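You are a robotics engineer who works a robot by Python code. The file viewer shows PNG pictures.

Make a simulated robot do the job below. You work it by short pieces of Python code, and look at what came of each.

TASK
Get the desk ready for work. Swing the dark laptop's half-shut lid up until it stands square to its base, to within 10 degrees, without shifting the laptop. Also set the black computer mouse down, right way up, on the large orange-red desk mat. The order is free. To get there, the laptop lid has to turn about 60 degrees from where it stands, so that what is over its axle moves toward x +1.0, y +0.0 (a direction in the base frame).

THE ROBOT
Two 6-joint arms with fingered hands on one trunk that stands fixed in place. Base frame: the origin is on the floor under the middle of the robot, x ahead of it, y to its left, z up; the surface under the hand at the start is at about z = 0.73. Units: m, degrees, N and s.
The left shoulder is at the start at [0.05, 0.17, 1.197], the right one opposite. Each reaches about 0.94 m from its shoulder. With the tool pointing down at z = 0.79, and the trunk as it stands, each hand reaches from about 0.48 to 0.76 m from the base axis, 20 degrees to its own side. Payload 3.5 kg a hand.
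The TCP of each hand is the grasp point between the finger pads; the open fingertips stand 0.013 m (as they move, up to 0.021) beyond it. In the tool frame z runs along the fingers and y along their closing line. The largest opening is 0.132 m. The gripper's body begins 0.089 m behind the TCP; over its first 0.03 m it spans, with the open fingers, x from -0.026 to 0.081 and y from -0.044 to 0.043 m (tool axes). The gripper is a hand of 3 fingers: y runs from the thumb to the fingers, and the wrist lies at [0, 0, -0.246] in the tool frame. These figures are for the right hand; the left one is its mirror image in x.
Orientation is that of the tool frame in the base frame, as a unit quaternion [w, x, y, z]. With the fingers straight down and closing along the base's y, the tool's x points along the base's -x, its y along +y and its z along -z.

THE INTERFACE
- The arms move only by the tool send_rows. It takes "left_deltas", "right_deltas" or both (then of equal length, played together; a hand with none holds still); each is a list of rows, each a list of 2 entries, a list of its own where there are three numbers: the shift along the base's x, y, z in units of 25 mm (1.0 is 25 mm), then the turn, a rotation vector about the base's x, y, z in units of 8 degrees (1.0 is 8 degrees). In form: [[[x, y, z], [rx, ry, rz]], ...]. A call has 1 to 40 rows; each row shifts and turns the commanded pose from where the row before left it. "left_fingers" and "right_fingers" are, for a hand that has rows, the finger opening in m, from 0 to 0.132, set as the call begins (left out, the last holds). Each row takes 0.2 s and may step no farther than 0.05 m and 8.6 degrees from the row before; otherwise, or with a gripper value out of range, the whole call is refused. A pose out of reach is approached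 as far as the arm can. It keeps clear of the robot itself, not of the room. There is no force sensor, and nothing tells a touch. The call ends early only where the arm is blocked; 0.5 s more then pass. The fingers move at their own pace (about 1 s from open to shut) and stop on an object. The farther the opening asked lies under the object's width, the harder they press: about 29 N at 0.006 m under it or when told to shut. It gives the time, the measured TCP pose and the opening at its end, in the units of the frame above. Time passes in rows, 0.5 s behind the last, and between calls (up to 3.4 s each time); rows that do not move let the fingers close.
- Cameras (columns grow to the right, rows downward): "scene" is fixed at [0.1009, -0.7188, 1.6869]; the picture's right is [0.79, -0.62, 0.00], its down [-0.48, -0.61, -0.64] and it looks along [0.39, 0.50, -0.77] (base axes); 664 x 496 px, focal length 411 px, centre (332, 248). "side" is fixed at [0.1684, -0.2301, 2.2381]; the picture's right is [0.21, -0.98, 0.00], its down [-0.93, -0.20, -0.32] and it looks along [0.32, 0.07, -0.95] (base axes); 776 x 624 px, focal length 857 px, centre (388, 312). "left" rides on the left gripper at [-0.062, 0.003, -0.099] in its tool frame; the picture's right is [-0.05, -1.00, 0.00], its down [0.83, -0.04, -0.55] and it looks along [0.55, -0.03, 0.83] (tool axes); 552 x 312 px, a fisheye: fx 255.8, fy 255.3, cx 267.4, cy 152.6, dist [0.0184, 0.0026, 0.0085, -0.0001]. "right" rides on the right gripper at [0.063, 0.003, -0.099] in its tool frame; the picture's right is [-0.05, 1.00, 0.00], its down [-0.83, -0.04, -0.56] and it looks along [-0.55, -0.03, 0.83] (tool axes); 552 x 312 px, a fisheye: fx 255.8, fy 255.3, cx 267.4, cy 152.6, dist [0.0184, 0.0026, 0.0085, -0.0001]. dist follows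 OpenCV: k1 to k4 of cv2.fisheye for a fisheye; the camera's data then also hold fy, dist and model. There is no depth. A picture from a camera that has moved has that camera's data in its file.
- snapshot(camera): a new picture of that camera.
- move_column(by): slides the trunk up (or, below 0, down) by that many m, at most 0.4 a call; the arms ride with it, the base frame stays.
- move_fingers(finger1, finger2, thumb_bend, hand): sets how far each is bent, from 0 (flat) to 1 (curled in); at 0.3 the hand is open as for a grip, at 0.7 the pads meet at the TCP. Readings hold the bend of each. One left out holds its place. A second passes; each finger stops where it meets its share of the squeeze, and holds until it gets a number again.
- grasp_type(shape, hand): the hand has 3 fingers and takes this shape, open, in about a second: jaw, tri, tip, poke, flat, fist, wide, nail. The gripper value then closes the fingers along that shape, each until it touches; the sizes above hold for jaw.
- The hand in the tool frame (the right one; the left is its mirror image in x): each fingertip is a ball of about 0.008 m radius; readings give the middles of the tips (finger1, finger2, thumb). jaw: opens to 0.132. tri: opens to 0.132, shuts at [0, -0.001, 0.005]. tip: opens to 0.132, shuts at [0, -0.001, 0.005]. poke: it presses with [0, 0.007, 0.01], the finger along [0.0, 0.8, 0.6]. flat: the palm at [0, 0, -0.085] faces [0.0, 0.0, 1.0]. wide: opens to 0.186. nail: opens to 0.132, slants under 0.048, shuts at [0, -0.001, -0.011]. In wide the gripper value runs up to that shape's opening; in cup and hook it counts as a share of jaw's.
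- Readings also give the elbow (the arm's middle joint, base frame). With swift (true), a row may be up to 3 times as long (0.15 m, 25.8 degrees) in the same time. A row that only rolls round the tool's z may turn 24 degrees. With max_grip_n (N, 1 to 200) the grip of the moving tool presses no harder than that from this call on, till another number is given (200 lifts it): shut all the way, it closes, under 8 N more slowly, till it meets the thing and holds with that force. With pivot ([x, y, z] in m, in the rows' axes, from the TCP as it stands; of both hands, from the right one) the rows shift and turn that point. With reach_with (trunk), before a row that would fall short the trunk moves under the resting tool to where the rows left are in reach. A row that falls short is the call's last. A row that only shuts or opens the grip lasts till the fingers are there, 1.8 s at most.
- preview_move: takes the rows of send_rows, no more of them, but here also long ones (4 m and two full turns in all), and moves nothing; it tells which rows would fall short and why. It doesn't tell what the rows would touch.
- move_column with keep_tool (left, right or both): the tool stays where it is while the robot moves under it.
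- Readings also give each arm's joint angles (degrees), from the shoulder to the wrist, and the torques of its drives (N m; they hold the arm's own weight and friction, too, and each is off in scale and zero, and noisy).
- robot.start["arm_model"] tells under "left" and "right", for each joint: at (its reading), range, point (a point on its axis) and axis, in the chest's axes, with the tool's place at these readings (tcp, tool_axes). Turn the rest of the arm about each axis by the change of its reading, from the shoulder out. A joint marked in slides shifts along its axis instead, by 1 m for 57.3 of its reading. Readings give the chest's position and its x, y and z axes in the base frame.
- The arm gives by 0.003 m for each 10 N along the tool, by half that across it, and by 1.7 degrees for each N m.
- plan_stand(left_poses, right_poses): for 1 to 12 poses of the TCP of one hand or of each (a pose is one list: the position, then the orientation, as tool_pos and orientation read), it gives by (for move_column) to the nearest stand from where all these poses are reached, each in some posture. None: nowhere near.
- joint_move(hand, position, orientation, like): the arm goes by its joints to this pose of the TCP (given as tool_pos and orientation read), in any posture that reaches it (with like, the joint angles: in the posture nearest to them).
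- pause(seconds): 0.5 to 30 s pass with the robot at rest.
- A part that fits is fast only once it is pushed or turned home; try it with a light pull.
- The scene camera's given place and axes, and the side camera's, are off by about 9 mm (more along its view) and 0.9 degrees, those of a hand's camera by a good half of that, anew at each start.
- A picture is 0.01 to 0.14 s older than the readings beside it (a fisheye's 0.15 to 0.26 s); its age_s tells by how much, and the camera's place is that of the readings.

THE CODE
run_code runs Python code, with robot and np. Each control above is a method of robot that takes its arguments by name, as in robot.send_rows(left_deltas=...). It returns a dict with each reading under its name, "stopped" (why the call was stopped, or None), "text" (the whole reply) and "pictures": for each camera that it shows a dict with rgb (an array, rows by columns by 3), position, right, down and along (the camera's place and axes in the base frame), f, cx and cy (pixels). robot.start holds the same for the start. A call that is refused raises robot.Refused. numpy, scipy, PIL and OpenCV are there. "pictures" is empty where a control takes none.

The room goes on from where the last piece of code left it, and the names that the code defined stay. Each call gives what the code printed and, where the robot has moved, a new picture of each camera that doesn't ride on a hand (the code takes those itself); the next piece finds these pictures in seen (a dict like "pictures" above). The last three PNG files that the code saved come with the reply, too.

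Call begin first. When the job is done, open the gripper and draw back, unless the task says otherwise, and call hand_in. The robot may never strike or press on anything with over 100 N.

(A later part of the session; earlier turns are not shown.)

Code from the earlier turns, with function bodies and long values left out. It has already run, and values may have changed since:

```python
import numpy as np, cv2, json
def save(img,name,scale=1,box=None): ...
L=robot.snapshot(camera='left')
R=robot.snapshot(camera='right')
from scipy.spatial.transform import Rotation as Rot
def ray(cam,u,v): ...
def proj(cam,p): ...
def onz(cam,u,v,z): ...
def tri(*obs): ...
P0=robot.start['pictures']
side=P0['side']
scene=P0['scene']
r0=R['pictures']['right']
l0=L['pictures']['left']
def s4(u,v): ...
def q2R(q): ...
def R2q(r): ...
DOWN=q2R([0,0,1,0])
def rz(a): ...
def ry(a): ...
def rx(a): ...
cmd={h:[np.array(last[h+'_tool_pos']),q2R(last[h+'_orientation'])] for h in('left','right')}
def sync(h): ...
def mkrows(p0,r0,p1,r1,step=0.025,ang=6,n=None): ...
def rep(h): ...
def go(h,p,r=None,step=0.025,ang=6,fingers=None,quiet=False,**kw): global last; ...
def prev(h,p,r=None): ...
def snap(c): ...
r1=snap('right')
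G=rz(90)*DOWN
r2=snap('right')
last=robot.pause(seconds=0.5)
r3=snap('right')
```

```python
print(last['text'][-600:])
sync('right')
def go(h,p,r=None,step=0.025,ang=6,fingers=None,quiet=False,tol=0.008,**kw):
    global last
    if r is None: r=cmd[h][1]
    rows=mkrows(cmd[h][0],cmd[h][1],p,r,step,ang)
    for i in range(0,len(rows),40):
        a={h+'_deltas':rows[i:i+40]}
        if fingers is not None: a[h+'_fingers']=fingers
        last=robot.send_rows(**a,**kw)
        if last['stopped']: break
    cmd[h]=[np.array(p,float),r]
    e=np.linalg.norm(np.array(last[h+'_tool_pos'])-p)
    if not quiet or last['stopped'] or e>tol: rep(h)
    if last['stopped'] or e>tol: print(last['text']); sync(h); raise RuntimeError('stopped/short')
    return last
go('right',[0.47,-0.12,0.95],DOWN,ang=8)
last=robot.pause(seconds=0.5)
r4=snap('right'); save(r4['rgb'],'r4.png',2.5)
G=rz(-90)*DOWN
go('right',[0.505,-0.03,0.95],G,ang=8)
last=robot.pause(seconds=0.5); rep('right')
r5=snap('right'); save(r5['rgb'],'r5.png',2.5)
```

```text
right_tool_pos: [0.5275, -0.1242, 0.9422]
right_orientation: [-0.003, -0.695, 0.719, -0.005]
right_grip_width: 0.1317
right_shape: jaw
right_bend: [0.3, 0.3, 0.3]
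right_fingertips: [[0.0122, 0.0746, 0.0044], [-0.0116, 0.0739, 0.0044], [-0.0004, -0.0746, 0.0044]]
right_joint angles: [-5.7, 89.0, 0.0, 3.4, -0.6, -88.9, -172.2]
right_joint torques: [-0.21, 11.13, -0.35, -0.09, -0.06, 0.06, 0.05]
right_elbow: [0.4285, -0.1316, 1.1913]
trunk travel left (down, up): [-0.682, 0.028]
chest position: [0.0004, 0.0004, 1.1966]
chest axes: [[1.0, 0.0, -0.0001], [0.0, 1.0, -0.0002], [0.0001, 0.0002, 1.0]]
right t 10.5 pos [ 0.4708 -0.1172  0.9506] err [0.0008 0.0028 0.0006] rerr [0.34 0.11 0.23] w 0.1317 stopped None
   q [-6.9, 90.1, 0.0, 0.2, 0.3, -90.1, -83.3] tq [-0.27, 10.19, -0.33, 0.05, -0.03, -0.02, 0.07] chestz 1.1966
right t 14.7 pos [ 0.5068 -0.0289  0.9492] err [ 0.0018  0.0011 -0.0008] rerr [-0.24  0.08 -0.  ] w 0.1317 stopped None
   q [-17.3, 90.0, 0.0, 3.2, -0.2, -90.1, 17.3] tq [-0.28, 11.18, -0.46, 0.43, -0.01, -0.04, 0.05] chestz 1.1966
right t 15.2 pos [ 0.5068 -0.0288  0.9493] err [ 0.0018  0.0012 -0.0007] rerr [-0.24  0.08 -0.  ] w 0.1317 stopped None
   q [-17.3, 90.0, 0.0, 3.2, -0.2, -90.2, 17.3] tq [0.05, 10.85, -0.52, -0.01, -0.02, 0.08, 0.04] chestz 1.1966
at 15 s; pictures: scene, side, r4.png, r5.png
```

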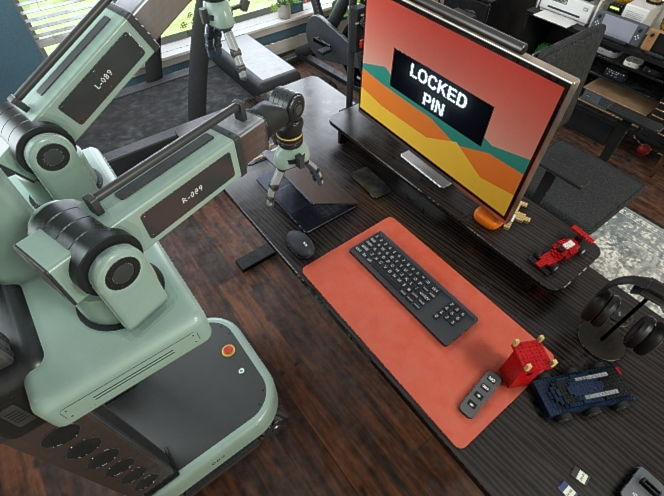

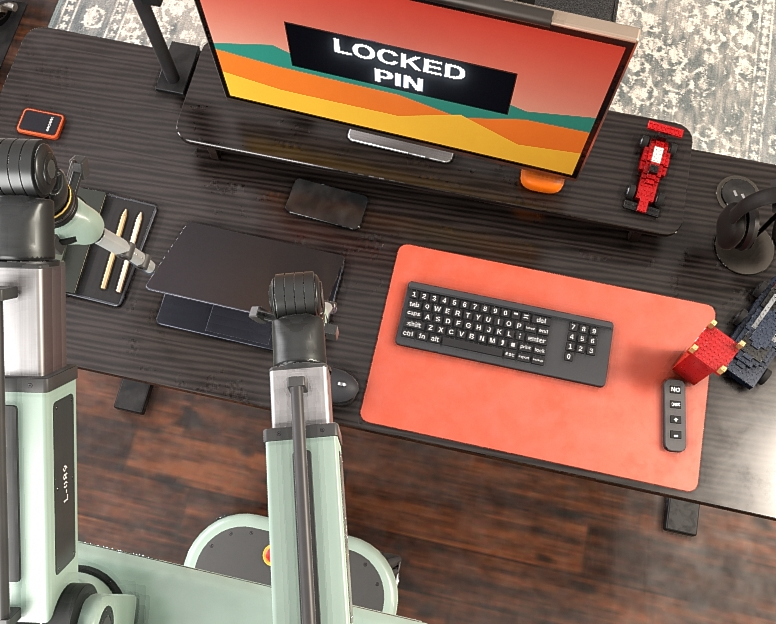

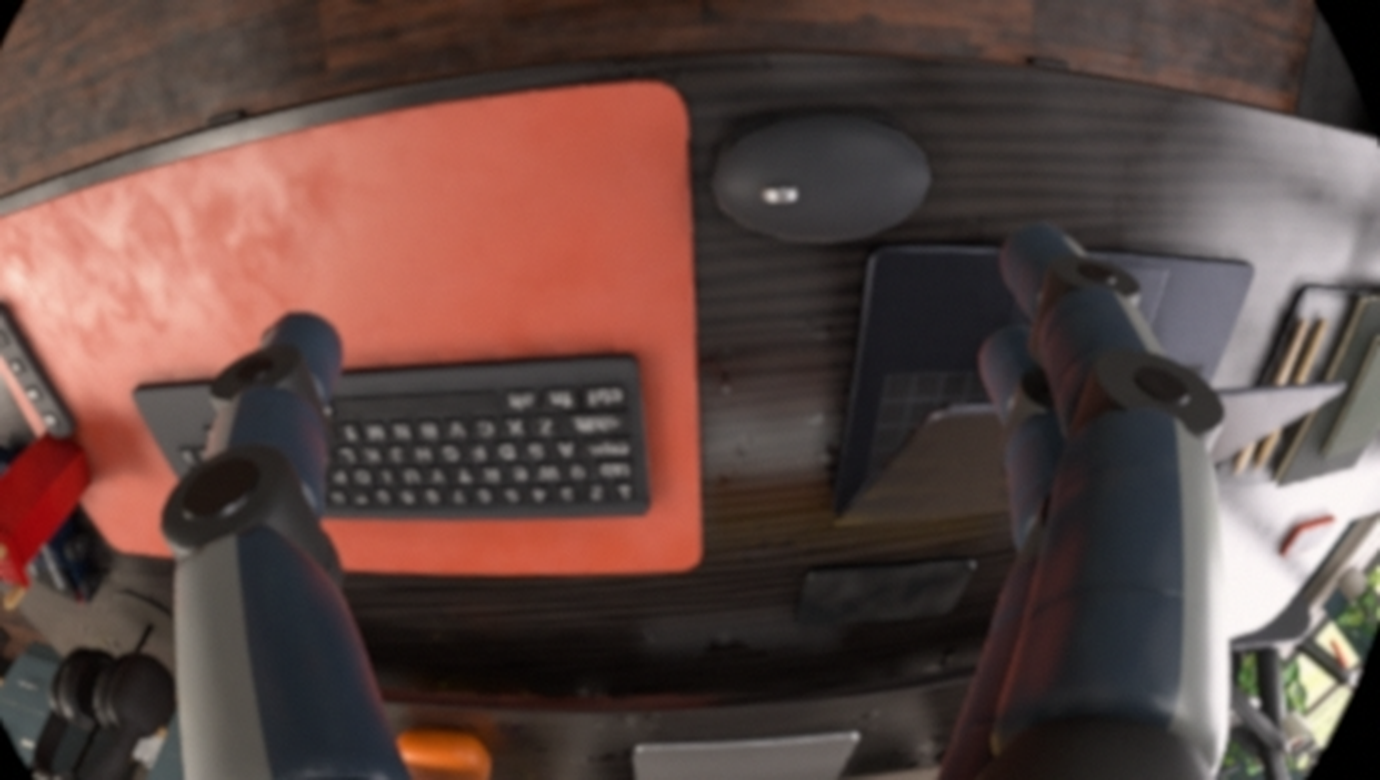

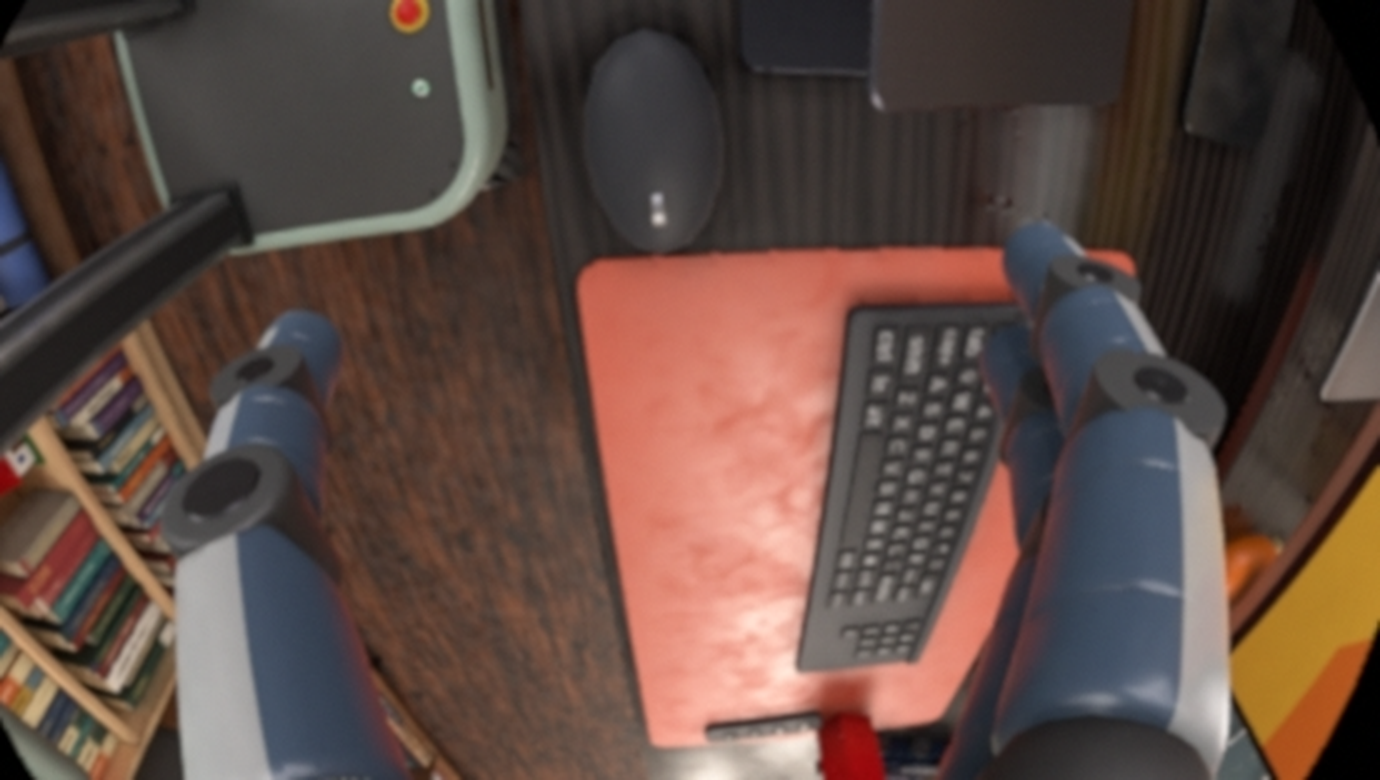

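```python
from scipy.optimize import least_squares
cams=dict(r0=r0,r1=r1,r2=r2,r3=r3,r4=r4,r5=r5,l0=l0,side=side,scene=scene)
grp=lambda n: 'side' if n.startswith('side') else 'scene' if n.startswith('scene') else n[0]
def S4(u,v): return (120+u/4,170+v/4)
def C6(u,v): return (240+u/6,130+v/6)
def H(u,v): return (u/2.5,v/2.5)
def H2(u,v): return (u/2,v/2)
feat=dict(
wheel=dict(r1=H(690,77),r2=H(712,233),r3=H(735,263),r4=H(780,194),r5=H(658,209),l0=H2(830,114),side=S4(887,856),scene=C6(391,684)),
estop=dict(r2=H(909,169),r3=H(923,179),r5=H(409,13),l0=H2(623,186),side=(273.5,554.5),scene=(228,351)),
green=dict(r2=H(914,97),r3=H(927,106),r5=H(421,88),l0=H2(668,189),scene=(241,371)),
ctrl=dict(r0=H2(566,99),r1=H(536,297),r2=H(441,66),r3=H(447,88),r4=H(604,397),r5=H(884,346),side=(407,333),scene=C6(708,718)),
one=dict(r1=H(564,405),r2=H(307,104),r3=H(308,128),r4=H(625,492),r0=H2(574,180),side=(414,294),scene=C6(824,637)),
lidFR=dict(r0=H2(785,62),r1=H(848,277),r2=H(555,433),r3=H(582,482),r4=H(938,413),r5=H(877,103),side=S4(785,622),scene=C6(435,440)),
lidFL=dict(r0=H2(1047,106),r1=H(1312,289),r2=H(628,740),r3=H(646,770),r4=H(1343,385),side=S4(106,468),scene=C6(172,180)),
baseFR=dict(r0=H2(736,13),r1=H(802,148),r2=H(634,316),r3=H(651,346),r4=H(876,252),r5=H(750,68),side=S4(788,752),scene=C6(397,615)),
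baseFL=dict(r1=H(1213,179),r2=H(667,624),r3=H(685,652),r4=H(1252,264),side=S4(152,608),scene=C6(100,300)),
matFL=dict(r2=H(788,124),r3=H(812,146),r4=H(678,92),r5=H(586,268),l0=H2(838,147),side=(363,418),scene=C6(378,835)),
matBL=dict(r0=H2(617,261),r1=H(645,492),r2=H(210,203),r3=H(214,231),r4=H(699,566),r5=H(1128,256),side=(402,246),scene=C6(900,521)),
matFR=dict(r0=H2(57,31),r5=H(653,743),l0=H2(1088,208),side=(695,488),scene=(461,448)),
kbFR=dict(r0=H2(202,125),r1=H(105,314),r4=H(136,388),r5=H(799,668),side=(604,386),scene=(446,346)),
lidBR=dict(r1=H(783,435),r4=H(838,520),r5=H(1117,102),side=S4(893,348),scene=C6(708,440)),
)
def corr(cam,x):
    c=dict(cam); M=np.array([cam['right'],cam['down'],cam['along']]).T
    c['position']=np.array(cam['position'])+M@x[:3]
    M2=M@Rot.from_rotvec(x[3:6]).as_matrix()
    c['right'],c['down'],c['along']=M2.T
    return c
gs=['r','l','side','scene']
def ba():
    global CAL,PT
    names=list(feat)
    p0=[tri(*[(cams[c],*uv) for c,uv in feat[n].items()])[0] for n in names]
    x0=np.r_[np.zeros(24),np.ravel(p0)]
    def res(x,det=False):
        cc={n:corr(c,x[6*gs.index(grp(n)):][:6]) for n,c in cams.items()}
        out=[];d={}
        for i,n in enumerate(names):
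            p=x[24+3*i:27+3*i]
            for c,uv in feat[n].items():
                e=proj(cc[c],p)-uv; out+=list(e/0.7); d[n,c]=e
        for i,g in enumerate(gs):
            s=(0.003,0.005) if g in 'rl' else (0.007,0.01)
            out+=list(x[6*i:6*i+3]/s[0])+list(x[6*i+3:6*i+6]/s[1])
        return d if det else np.array(out)
    s=least_squares(res,x0,loss='soft_l1')
    CAL={g:s.x[6*i:6*i+6] for i,g in enumerate(gs)}
    PT={n:s.x[24+3*i:27+3*i] for i,n in enumerate(names)}
    for g in gs: print(g,CAL[g][:3],np.degrees(CAL[g][3:]))
    d=res(s.x,True)
    for n in names: print(n,PT[n],{c:round(float(np.linalg.norm(d[n,c])),1) for c in feat[n]})
ba()
```

```text
r [-0.0014  0.0057  0.0028] [-0.2808  0.6783  0.2647]
l [ 0.003   0.0001 -0.0008] [-0.2893  0.2345 -0.0045]
side [-0.0052 -0.0004 -0.0021] [-0.2634 -0.29   -0.356 ]
scene [-0.0041  0.0034  0.0058] [ 0.0774 -0.2874 -0.7056]
wheel [ 0.5013 -0.0644  0.773 ] {'r1': 0.7, 'r2': 0.1, 'r3': 0.5, 'r4': 0.9, 'r5': 0.4, 'l0': 0.6, 'side': 0.4, 'scene': 0.3}
estop [0.2056 0.0494 0.2631] {'r2': 0.4, 'r3': 0.4, 'r5': 0.5, 'l0': 0.3, 'side': 0.3, 'scene': 0.4}
green [ 0.2058 -0.0482  0.2637] {'r2': 0.2, 'r3': 0.4, 'r5': 0.1, 'l0': 0.5, 'scene': 0.5}
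ctrl [ 0.6242 -0.1568  0.7505] {'r0': 0.9, 'r1': 1.2, 'r2': 0.8, 'r3': 1.0, 'r4': 1.1, 'r5': 0.3, 'side': 0.9, 'scene': 0.6}
one [ 0.7019 -0.152   0.7492] {'r1': 0.7, 'r2': 0.7, 'r3': 0.6, 'r4': 0.8, 'r0': 0.5, 'side': 0.4, 'scene': 0.3}
lidFR [ 0.5748 -0.0052  0.8461] {'r0': 0.7, 'r1': 1.3, 'r2': 1.7, 'r3': 1.1, 'r4': 0.1, 'r5': 0.3, 'side': 0.2, 'scene': 0.8}
lidFL [0.5786 0.2982 0.8471] {'r0': 1.7, 'r1': 0.9, 'r2': 0.5, 'r3': 1.3, 'r4': 0.5, 'side': 0.3, 'scene': 12.7}
baseFR [ 0.5456 -0.0052  0.7409] {'r0': 0.4, 'r1': 1.3, 'r2': 0.3, 'r3': 0.7, 'r4': 0.4, 'r5': 1.6, 'side': 0.0, 'scene': 0.4}
baseFL [0.5483 0.2977 0.7388] {'r1': 0.6, 'r2': 0.5, 'r3': 0.4, 'r4': 0.3, 'side': 0.8, 'scene': 0.1}
matFL [ 0.4585 -0.1088  0.7359] {'r2': 0.7, 'r3': 0.3, 'r4': 0.5, 'r5': 1.0, 'l0': 0.3, 'side': 1.5, 'scene': 0.5}
matBL [ 0.7975 -0.1068  0.7335] {'r0': 0.8, 'r1': 0.7, 'r2': 0.7, 'r3': 0.3, 'r4': 0.8, 'r5': 1.5, 'side': 1.1, 'scene': 0.6}
matFR [ 0.46   -0.7016  0.7298] {'r0': 0.7, 'r5': 1.3, 'l0': 0.2, 'side': 1.4, 'scene': 0.2}
kbFR [ 0.6075 -0.5211  0.7363] {'r0': 0.2, 'r1': 0.8, 'r4': 0.1, 'r5': 0.7, 'side': 0.2, 'scene': 0.1}
lidBR [ 0.745  -0.0077  0.7481] {'r1': 4.2, 'r4': 1.3, 'r5': 2.2, 'side': 0.4, 'scene': 0.5}
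at 15 s; pictures: none, as the robot has not moved
```

```python
def C(cam,g): return corr(cam,CAL[g])
def projN(cam,P):
    q=P-cam['position']
    x,y,z=q@cam['right'],q@cam['down'],q@cam['along']
    if cam.get('model')=='fisheye':
        r=np.maximum(np.hypot(x,y),1e-9); th=np.arctan2(r,z); k=cam['dist']
        td=th*(1+k[0]*th**2+k[1]*th**4+k[2]*th**6+k[3]*th**8)
        return cam['cx']+cam['f']*td*x/r,cam['cy']+cam['fy']*td*y/r
    return cam['cx']+cam['f']*x/z,cam['cy']+cam['f']*y/z
def ortho(cam,xr,yr,z,res=0.0004,grid=0.02,gain=1.0):
    xs=np.arange(xr[1],xr[0],-res); ys=np.arange(yr[1],yr[0],-res)
    Y,X=np.meshgrid(ys,xs); P=np.stack([X,Y,np.full_like(X,z)],-1)
    u,v=projN(cam,P)
    im=cv2.remap(np.asarray(cam['rgb']),(u-.5).astype(np.float32),(v-.5).astype(np.float32),cv2.INTER_CUBIC)
    im=np.clip(255*(im/255.)**(1/gain),0,255).astype(np.uint8)
    o=im.copy()
    for x in np.arange(np.ceil(xr[0]/grid)*grid,xr[1],grid):
        j=int(round((xr[1]-x)/res)); cv2.line(o,(0,j),(im.shape[1],j),(0,255,255),1); cv2.putText(im,'%.2f'%x,(2,j-2),0,0.4,(255,255,0),1); cv2.putText(o,'%.2f'%x,(2,j-2),0,0.4,(255,255,0),1)
    for y in np.arange(np.ceil(yr[0]/grid)*grid,yr[1],grid):
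        j=int(round((yr[1]-y)/res)); cv2.line(o,(j,0),(j,im.shape[0]),(0,255,255),1); cv2.putText(im,'%.2f'%y,(j+2,12),0,0.35,(255,255,0),1); cv2.putText(o,'%.2f'%y,(j+2,12),0,0.35,(255,255,0),1)
    return cv2.addWeighted(im,.75,o,.25,0)
ims=[ortho(C(c,g),(0.44,0.60),(-0.14,0.06),0.748,gain=1.5) for c,g in((r1,'r'),(r2,'r'),(r4,'r'),(r5,'r'),(side,'side'),(scene,'scene'))]
save(np.vstack([np.hstack(ims[:3]),np.hstack(ims[3:])]),'o.png')
save(ortho(C(seen['side'],'side'),(0.40,0.95),(-0.80,0.40),0.733,res=0.0008,grid=0.05,gain=1.3),'o2.png')
```

```text
at 15 s; pictures: o.png, o2.png
```

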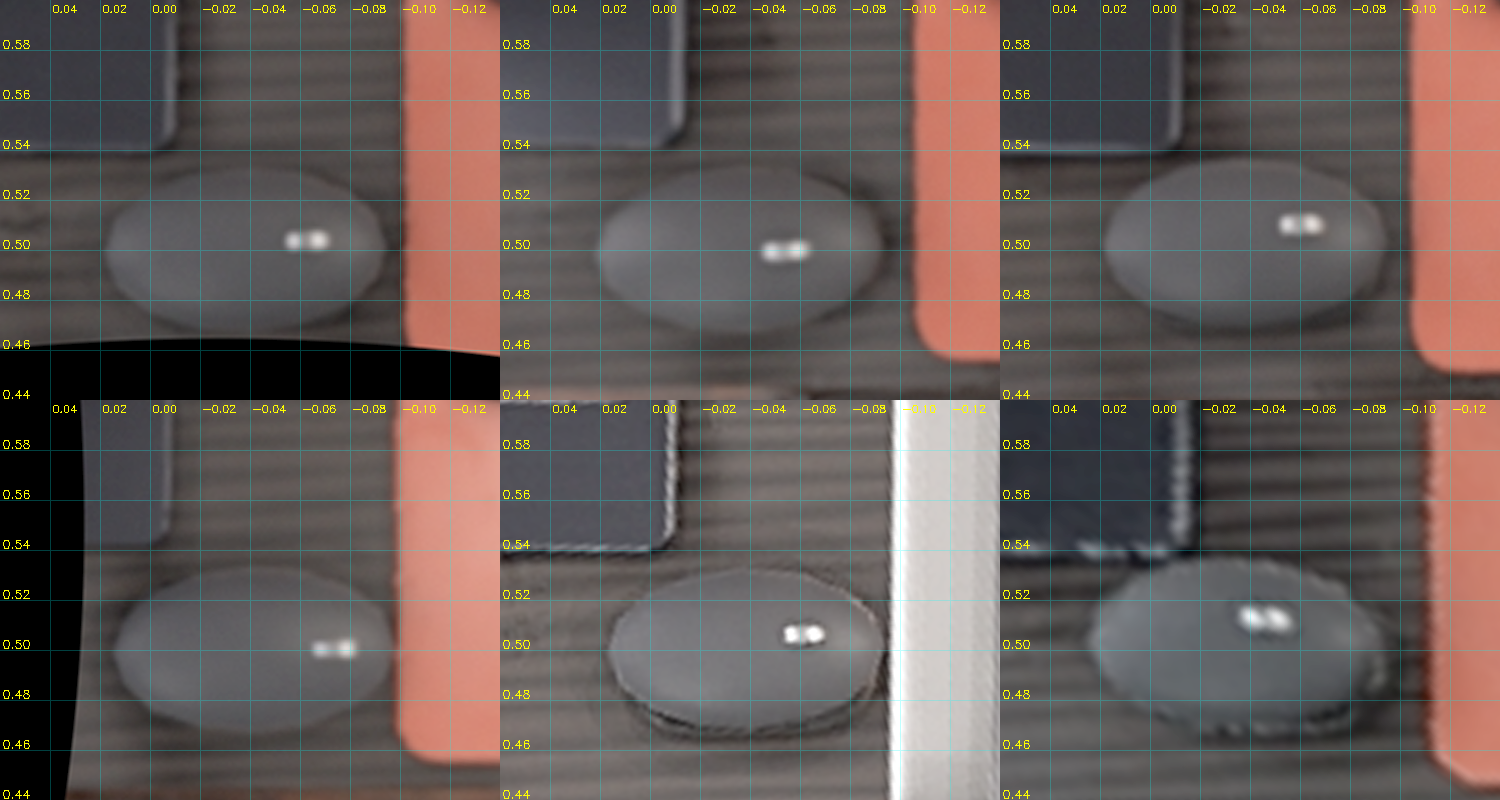

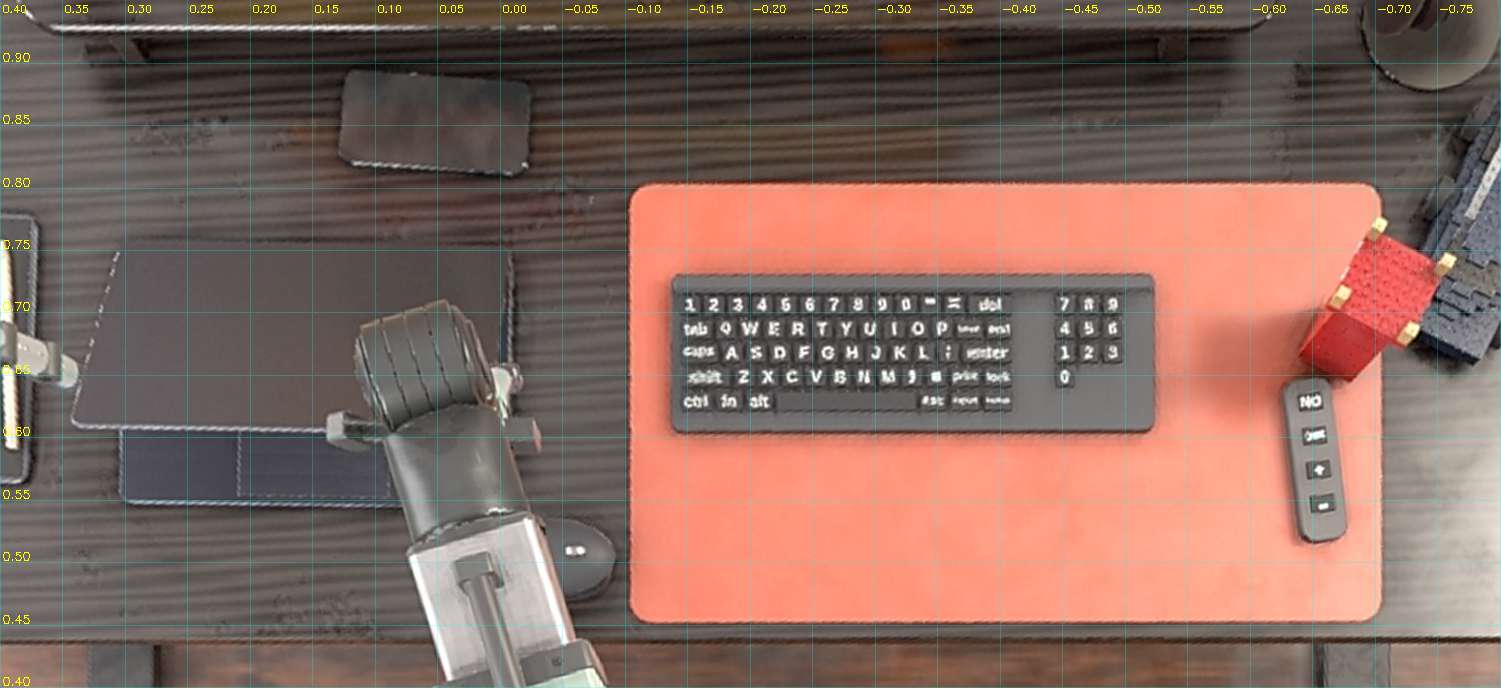

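```python
go('right',[0.499,-0.042,0.90],G,fingers=0.09,step=0.015)
last=robot.pause(seconds=0.6); rep('right'); print(last['right_fingertips'])
go('right',[0.499,-0.042,0.81],G,step=0.012)
last=robot.pause(seconds=0.5); rep('right')
r6=snap('right'); 
def mark(cam,pts,name,scale=2.5,box=None,gain=1.0):
    im=np.asarray(cam['rgb']); 
    im=np.clip(255*(im/255.)**(1/gain),0,255).astype(np.uint8)
    if box is None: box=(0,0,im.shape[1],im.shape[0])
    im=cv2.resize(im[box[1]:box[3],box[0]:box[2]],None,fx=scale,fy=scale,interpolation=cv2.INTER_CUBIC)
    for p in pts:
        u,v=(proj(cam,p)-box[:2])*scale
        cv2.circle(im,(int(round(u)),int(round(v))),2,(0,255,0),-1)
    if name: save(im,name)
    return im
def tips(h):
    return np.array(last[h+'_tool_pos'])+q2R(last[h+'_orientation']).apply(last[h+'_fingertips'])
ell=[[0.5005+0.033*np.cos(a),-0.038+0.056*np.sin(a),0.748] for a in np.linspace(0,2*np.pi,24)]
print(tips('right'))
mark(C(r6,'r'),ell+list(tips('right')),'r6.png',gain=1.4)
sc=snap('scene'); mark(C(sc,'scene'),list(tips('right')),'s.png',6,(240,130,400,280),gain=1.3);
```

```text
right t 16.5 pos [ 0.4987 -0.0413  0.8998] err [-0.0003  0.0007 -0.0002] rerr [-0.24  0.08 -0.  ] w 0.0851 stopped None
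   q [-16.1, 84.0, 0.0, 2.8, -0.2, -84.1, 16.1] tq [-0.15, 10.31, -0.26, -2.36, -0.03, 0.12, 0.09] chestz 1.1966
right t 17.1 pos [ 0.4986 -0.0412  0.8999] err [-0.0004  0.0008 -0.0001] rerr [-0.24  0.08 -0.  ] w 0.0882 stopped None
   q [-16.1, 84.0, 0.0, 2.8, -0.2, -84.1, 16.1] tq [-0.07, 10.91, -0.43, -1.6, 0.0, 0.06, 0.06] chestz 1.1966
[[0.0121, 0.0539, 0.0055], [-0.0126, 0.0533, 0.0051], [-0.0001, -0.0542, 0.0037]]
right t 19.3 pos [ 0.4986 -0.0411  0.8115] err [-0.0004  0.0009  0.0015] rerr [-0.24  0.08 -0.  ] w 0.088 stopped None
   q [-16.2, 73.5, 0.0, 3.9, -0.2, -73.7, 16.3] tq [0.02, 10.19, -0.35, -6.14, 0.01, 0.16, 0.05] chestz 1.1966
right t 19.8 pos [ 0.4985 -0.0411  0.8114] err [-0.0005  0.0009  0.0014] rerr [-0.24  0.08 -0.  ] w 0.088 stopped None
   q [-16.2, 73.5, 0.0, 3.9, -0.2, -73.7, 16.3] tq [-0.1, 10.8, -0.3, -5.92, 0.0, 0.04, 0.05] chestz 1.1966
[[ 0.5524 -0.029   0.8058]
 [ 0.5518 -0.0537  0.8063]
 [ 0.4443 -0.0412  0.8078]]
at 20 s; pictures: scene, side, r6.png, s.png
```

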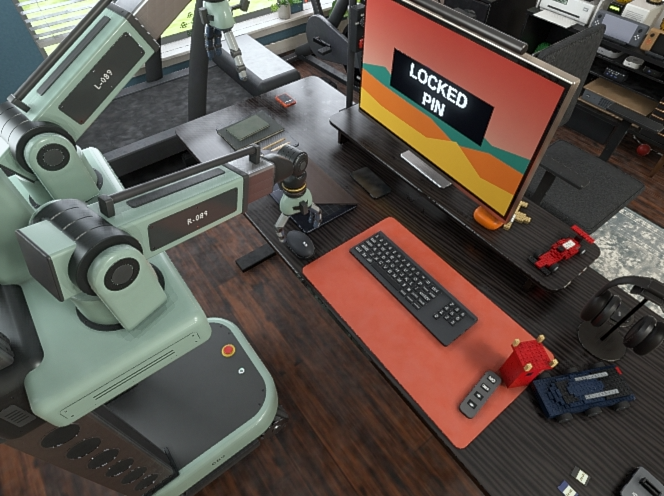

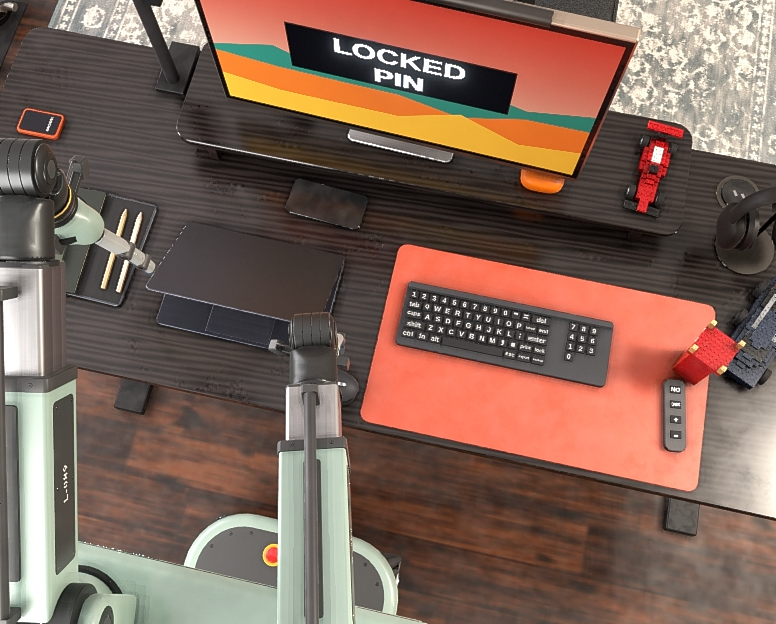

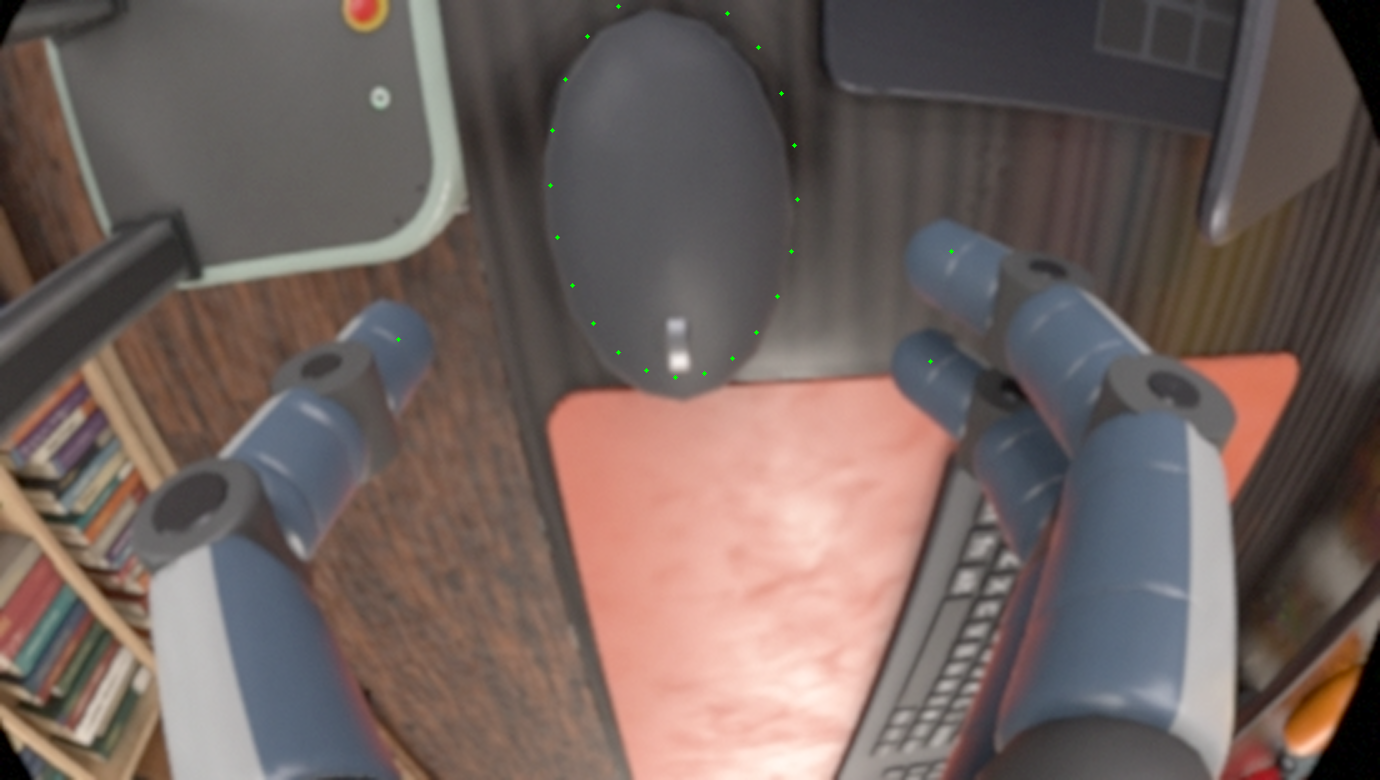

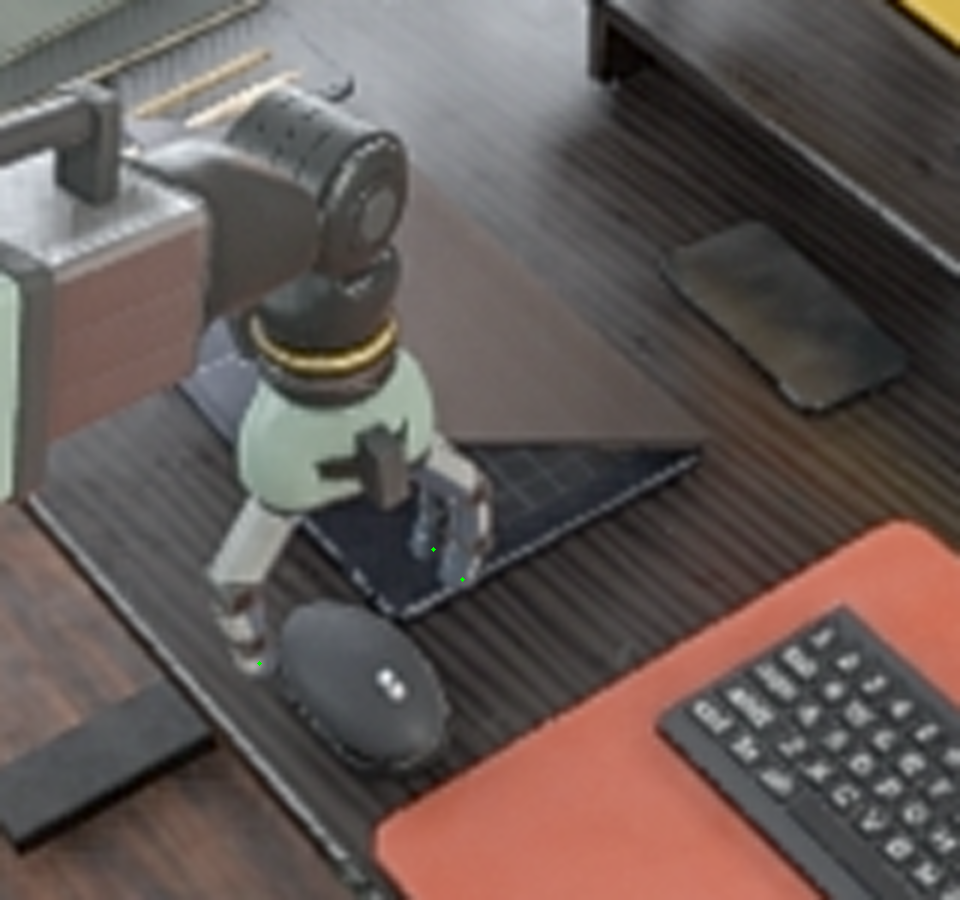

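```python
cams['r6']=r6
for n,uv in dict(wheel=(678,345),lidFR=(1217,232),baseFR=(838,86),matFL=(556,402),matBL=(1294,357),estop=(365,6),green=(380,98)).items(): feat[n]['r6']=H(*uv)
feat['lidFL'].pop('scene'); feat['lidBR'].pop('r1')
fixed=[('r6',tips('right')[0],H(948,264)),('r6',tips('right')[1],H(929,367)),('r6',tips('right')[2],H(391,342))]
def ba():
    global CAL,PT
    names=list(feat)
    p0=[tri(*[(cams[c],*uv) for c,uv in feat[n].items()])[0] for n in names]
    x0=np.r_[np.zeros(24),np.ravel(p0)]
    def res(x,det=False):
        cc={n:corr(c,x[6*gs.index(grp(n)):][:6]) for n,c in cams.items()}
        out=[];d={}
        for i,n in enumerate(names):
            p=x[24+3*i:27+3*i]
            for c,uv in feat[n].items():
                e=proj(cc[c],p)-uv; out+=list(e/0.7); d[n,c]=e
        for j,(c,p,uv) in enumerate(fixed):
            e=proj(cc[c],p)-uv; out+=list(e/1.5); d[j]=e
        for i,g in enumerate(gs):
            s=(0.003,0.005) if g in 'rl' else (0.007,0.01)
            out+=list(x[6*i:6*i+3]/s[0])+list(x[6*i+3:6*i+6]/s[1])
        return d if det else np.array(out)
    s=least_squares(res,x0,loss='soft_l1')
    CAL={g:s.x[6*i:6*i+6] for i,g in enumerate(gs)}
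    PT={n:s.x[24+3*i:27+3*i] for i,n in enumerate(names)}
    for g in gs: print(g,CAL[g][:3],np.degrees(CAL[g][3:]))
    d=res(s.x,True)
    for n in names: print(n,PT[n],{c:round(float(np.linalg.norm(d[n,c])),1) for c in feat[n]})
    print([d[j].round(1) for j in range(len(fixed))])
ba()
ims=[ortho(C(c,g),(0.44,0.60),(-0.14,0.06),0.752,gain=1.5) for c,g in((r1,'r'),(r2,'r'),(r4,'r'),(r5,'r'),(r6,'r'),(scene,'scene'))]
save(np.vstack([np.hstack(ims[:3]),np.hstack(ims[3:])]),'o.png')
```

```text
r [-0.0009  0.0043  0.0032] [-0.425   0.684   0.1683]
l [0.0034 0.0004 0.0002] [-0.2975  0.3106 -0.026 ]
side [-0.0045  0.0021  0.0007] [-0.1824 -0.3184 -0.453 ]
scene [-0.0039  0.0031  0.0098] [ 0.0526 -0.2849 -0.7432]
wheel [ 0.5007 -0.065   0.7737] {'r1': 1.2, 'r2': 0.2, 'r3': 0.9, 'r4': 0.3, 'r5': 1.1, 'l0': 0.7, 'side': 0.4, 'scene': 0.2, 'r6': 1.4}
estop [0.2066 0.0479 0.2662] {'r2': 0.6, 'r3': 0.1, 'r5': 0.5, 'l0': 0.4, 'side': 0.3, 'scene': 0.3, 'r6': 0.4}
green [ 0.2072 -0.0495  0.2676] {'r2': 0.5, 'r3': 0.0, 'r5': 0.1, 'l0': 0.5, 'scene': 0.4, 'r6': 0.8}
ctrl [ 0.6244 -0.1567  0.7493] {'r0': 0.9, 'r1': 1.2, 'r2': 0.8, 'r3': 0.8, 'r4': 1.0, 'r5': 0.1, 'side': 0.9, 'scene': 0.5}
one [ 0.7019 -0.1518  0.7484] {'r1': 0.8, 'r2': 0.6, 'r3': 0.5, 'r4': 0.5, 'r0': 0.4, 'side': 0.4, 'scene': 0.3}
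lidFR [ 0.5738 -0.006   0.847 ] {'r0': 0.9, 'r1': 2.0, 'r2': 2.2, 'r3': 0.6, 'r4': 0.8, 'r5': 2.2, 'side': 0.1, 'scene': 0.6, 'r6': 0.6}
lidFL [0.5774 0.2976 0.8469] {'r0': 1.5, 'r1': 1.0, 'r2': 0.8, 'r3': 1.6, 'r4': 0.6, 'side': 0.3}
baseFR [ 0.5451 -0.0061  0.7421] {'r0': 0.4, 'r1': 1.9, 'r2': 0.4, 'r3': 0.7, 'r4': 0.9, 'r5': 1.8, 'side': 0.2, 'scene': 0.4, 'r6': 1.4}
baseFL [0.5473 0.2965 0.7391] {'r1': 0.5, 'r2': 0.3, 'r3': 0.6, 'r4': 0.5, 'side': 0.8, 'scene': 0.4}
matFL [ 0.4581 -0.1089  0.7357] {'r2': 0.4, 'r3': 0.3, 'r4': 0.8, 'r5': 1.8, 'l0': 0.5, 'side': 1.5, 'scene': 0.8, 'r6': 0.7}
matBL [ 0.7969 -0.1067  0.733 ] {'r0': 1.0, 'r1': 0.8, 'r2': 0.8, 'r3': 0.3, 'r4': 1.2, 'r5': 1.3, 'side': 1.0, 'scene': 0.7, 'r6': 1.1}
matFR [ 0.4607 -0.7002  0.731 ] {'r0': 0.7, 'r5': 1.1, 'l0': 0.3, 'side': 1.4, 'scene': 0.1}
kbFR [ 0.6079 -0.5202  0.7365] {'r0': 0.3, 'r1': 0.9, 'r4': 0.0, 'r5': 0.9, 'side': 0.2, 'scene': 0.2}
lidBR [ 0.7442 -0.008   0.7501] {'r4': 2.1, 'r5': 0.9, 'side': 0.4, 'scene': 0.5}
[array([ 1. , -3.1]), array([-0.1, -0. ]), array([1.5, 0.8])]
at 20 s; pictures: o.png
```

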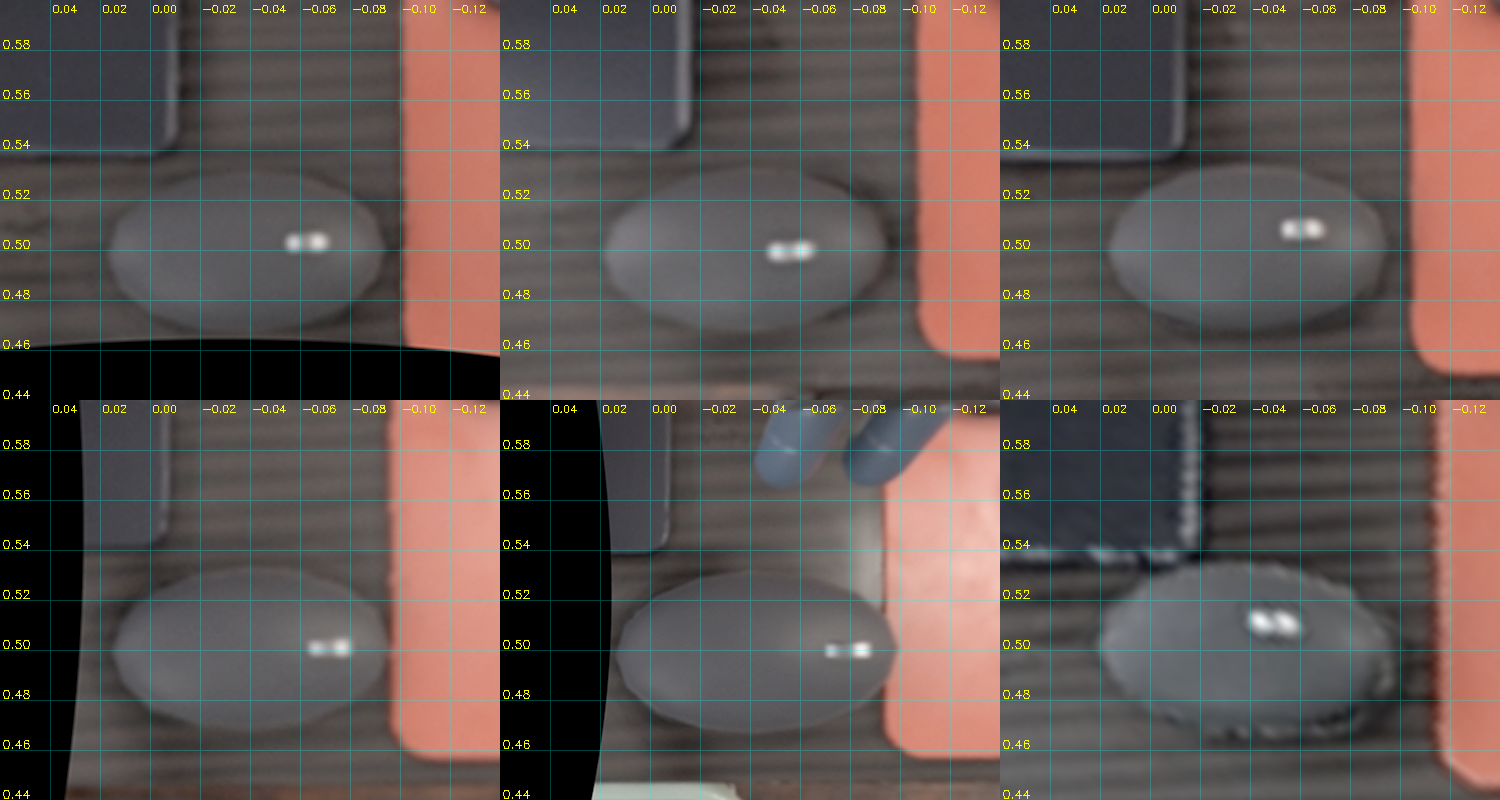

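```python
go('right',[0.5008,-0.041,0.765],G,step=0.008)
go('right',[0.5008,-0.041,0.7495],G,step=0.004)
r7=snap('right'); save(r7['rgb'],'r7.png',2)
print(tips('right'))
Z=[[[0,0,0],[0,0,0]]]
last=robot.send_rows(right_deltas=Z*4,right_fingers=0.04,max_grip_n=10); rep('right')
last=robot.pause(seconds=0.7); rep('right'); print(tips('right'))
r8=snap('right'); save(r8['rgb'],'r8.png',2)
sc=snap('scene'); mark(C(sc,'scene'),list(tips('right')),'s.png',6,(240,130,400,280),gain=1.3);
```

```text
right t 21.4 pos [ 0.4994 -0.0393  0.7663] err [-0.0014  0.0017  0.0013] rerr [-0.24  0.08 -0.  ] w 0.088 stopped None
   q [-16.3, 68.6, 0.0, 4.8, -0.2, -68.8, 16.4] tq [-0.11, 10.28, -0.45, -7.98, 0.0, 0.16, 0.05] chestz 1.1966
right t 22.8 pos [ 0.5007 -0.039   0.7506] err [-0.0001  0.002   0.0011] rerr [-0.24  0.08 -0.  ] w 0.088 stopped None
   q [-16.2, 67.1, 0.0, 5.1, -0.2, -67.2, 16.3] tq [0.38, 10.34, -0.21, -8.29, -0.01, 0.09, 0.02] chestz 1.1966
[[ 0.5546 -0.0269  0.745 ]
 [ 0.554  -0.0516  0.7455]
 [ 0.4465 -0.0391  0.747 ]]
right t 24.5 pos [ 0.5009 -0.039   0.7504] err [0.0001 0.002  0.0009] rerr [-0.24 -0.08 -0.  ] w 0.0555 stopped None
   q [-16.2, 67.0, 0.0, 5.1, -0.2, -67.1, 16.3] tq [0.11, 11.01, -0.38, -8.79, 0.03, -0.01, 0.04] chestz 1.1966
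right t 25.2 pos [ 0.5009 -0.039   0.7504] err [0.0001 0.002  0.0009] rerr [-0.24 -0.08 -0.  ] w 0.0555 stopped None
   q [-16.2, 67.0, 0.0, 5.1, -0.2, -67.1, 16.3] tq [0.0, 10.97, -0.18, -8.54, 0.02, -0.01, 0.05] chestz 1.1966
[[ 0.534  -0.0261  0.7455]
 [ 0.5346 -0.0507  0.746 ]
 [ 0.4611 -0.0403  0.7459]]
at 25 s; pictures: scene, side, r7.png, r8.png, s.png
```

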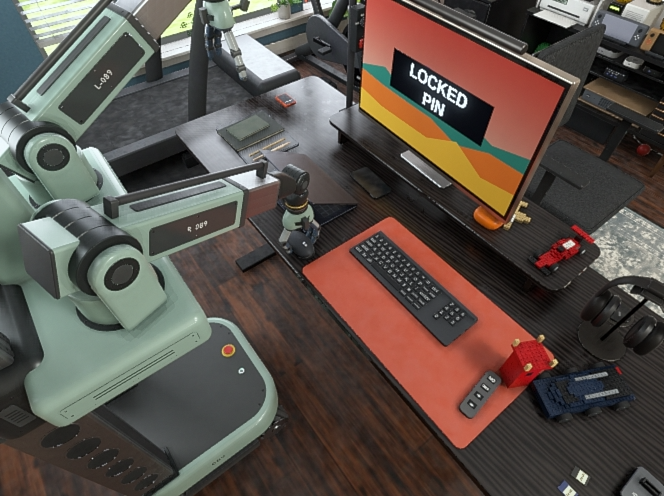

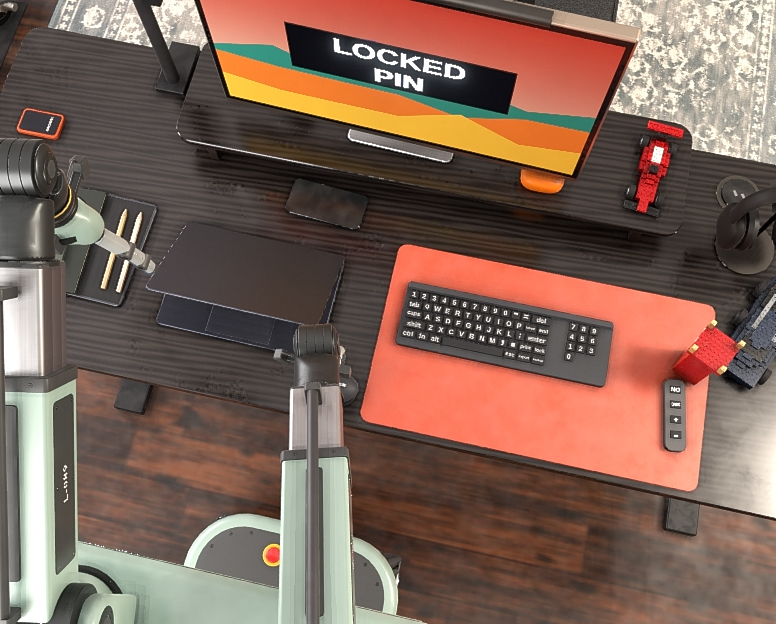

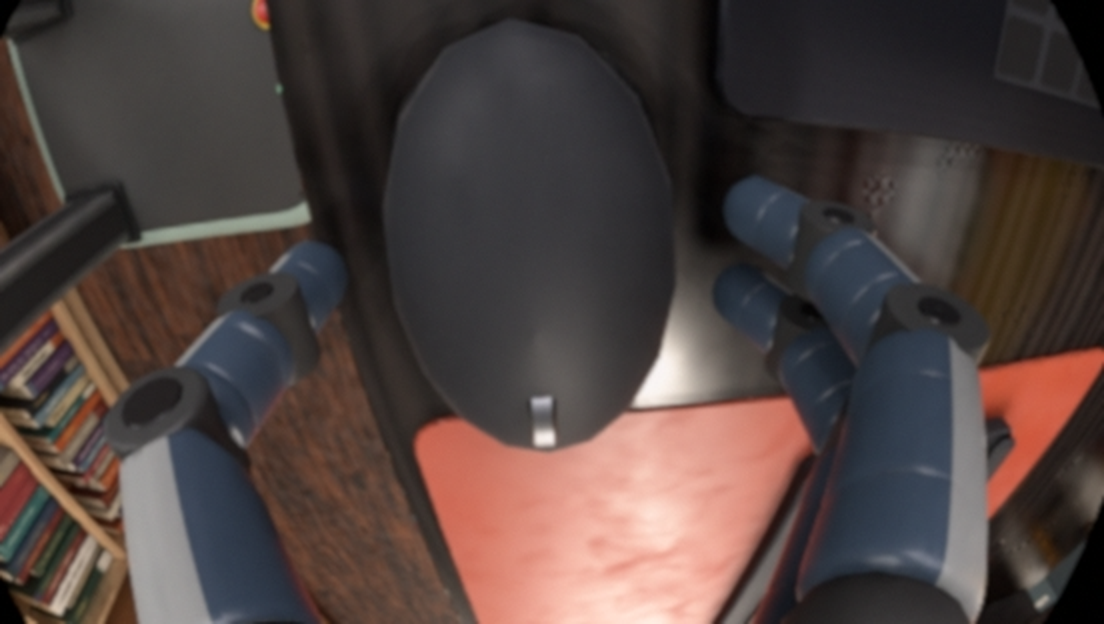

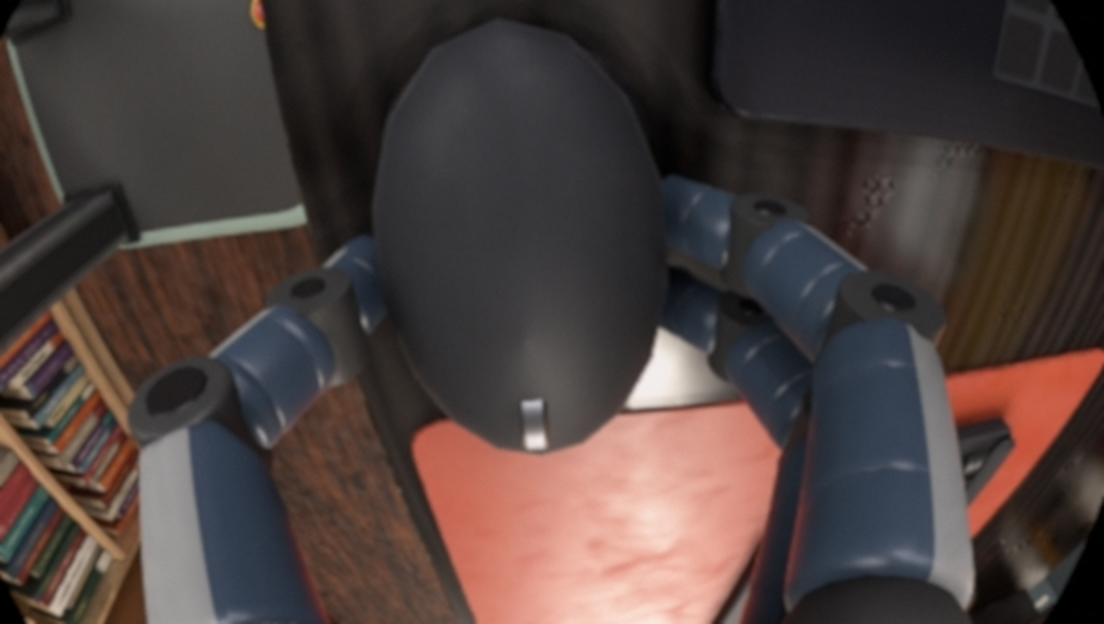

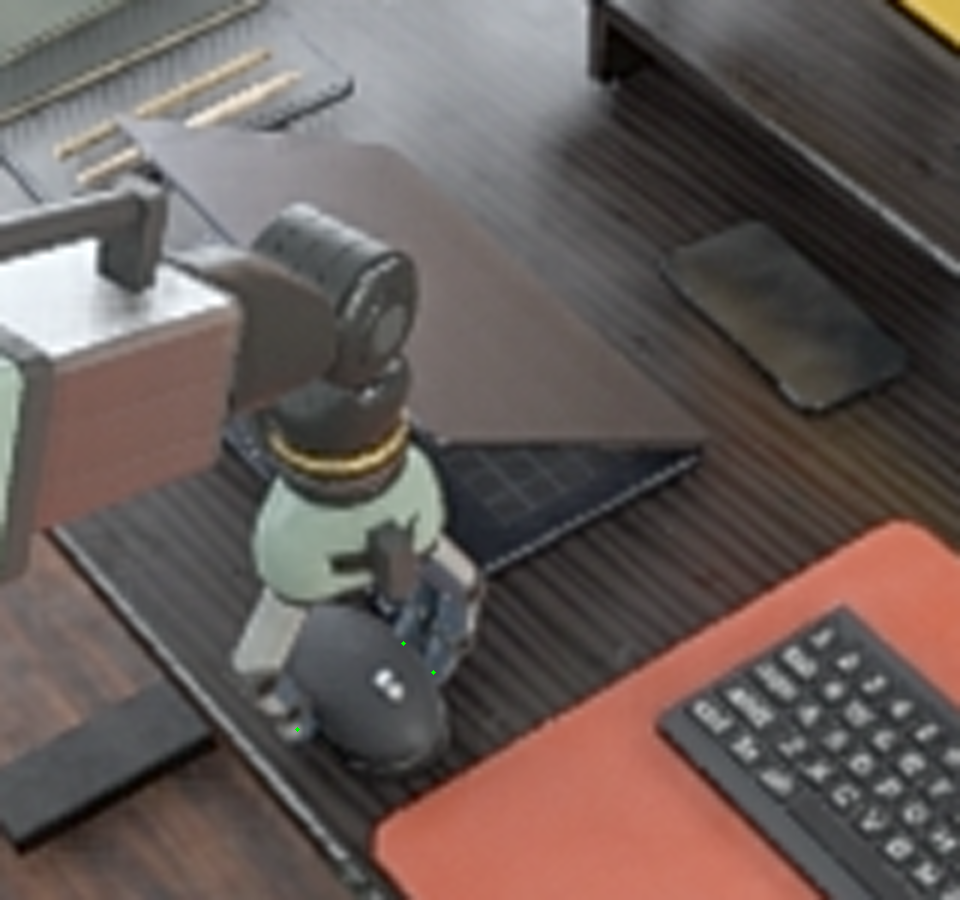

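```python
go('right',[0.5008,-0.043,0.782],G,step=0.006)
last=robot.pause(seconds=0.5); rep('right')
r9=snap('right'); save(r9['rgb'],'r9.png',2)
sc=snap('scene'); mark(C(sc,'scene'),list(tips('right')),'s.png',6,(240,130,400,280),gain=1.3);
prev('right',[0.53,-0.35,0.782],G)
```

```text
right t 26.9 pos [ 0.4996 -0.0409  0.7831] err [-0.0012  0.0021  0.0011] rerr [-0.24  0.08 -0.  ] w 0.0554 stopped None
   q [-16.0, 70.5, 0.0, 4.4, -0.2, -70.6, 16.1] tq [-0.08, 11.85, -0.43, -7.6, 0.0, -0.03, 0.06] chestz 1.1966
right t 27.4 pos [ 0.4996 -0.0409  0.7832] err [-0.0012  0.0021  0.0012] rerr [-0.24  0.08 -0.  ] w 0.0554 stopped None
   q [-16.0, 70.5, 0.0, 4.4, -0.2, -70.7, 16.1] tq [-0.11, 11.02, -0.4, -7.32, 0.01, 0.09, 0.03] chestz 1.1966
every row is in reach
right fingertips at the last pose, as now bent (base frame): [[0.563, -0.337, 0.778], [0.564, -0.361, 0.778], [0.491, -0.349, 0.779]]
at 27 s; pictures: scene, side, r9.png, s.png
```

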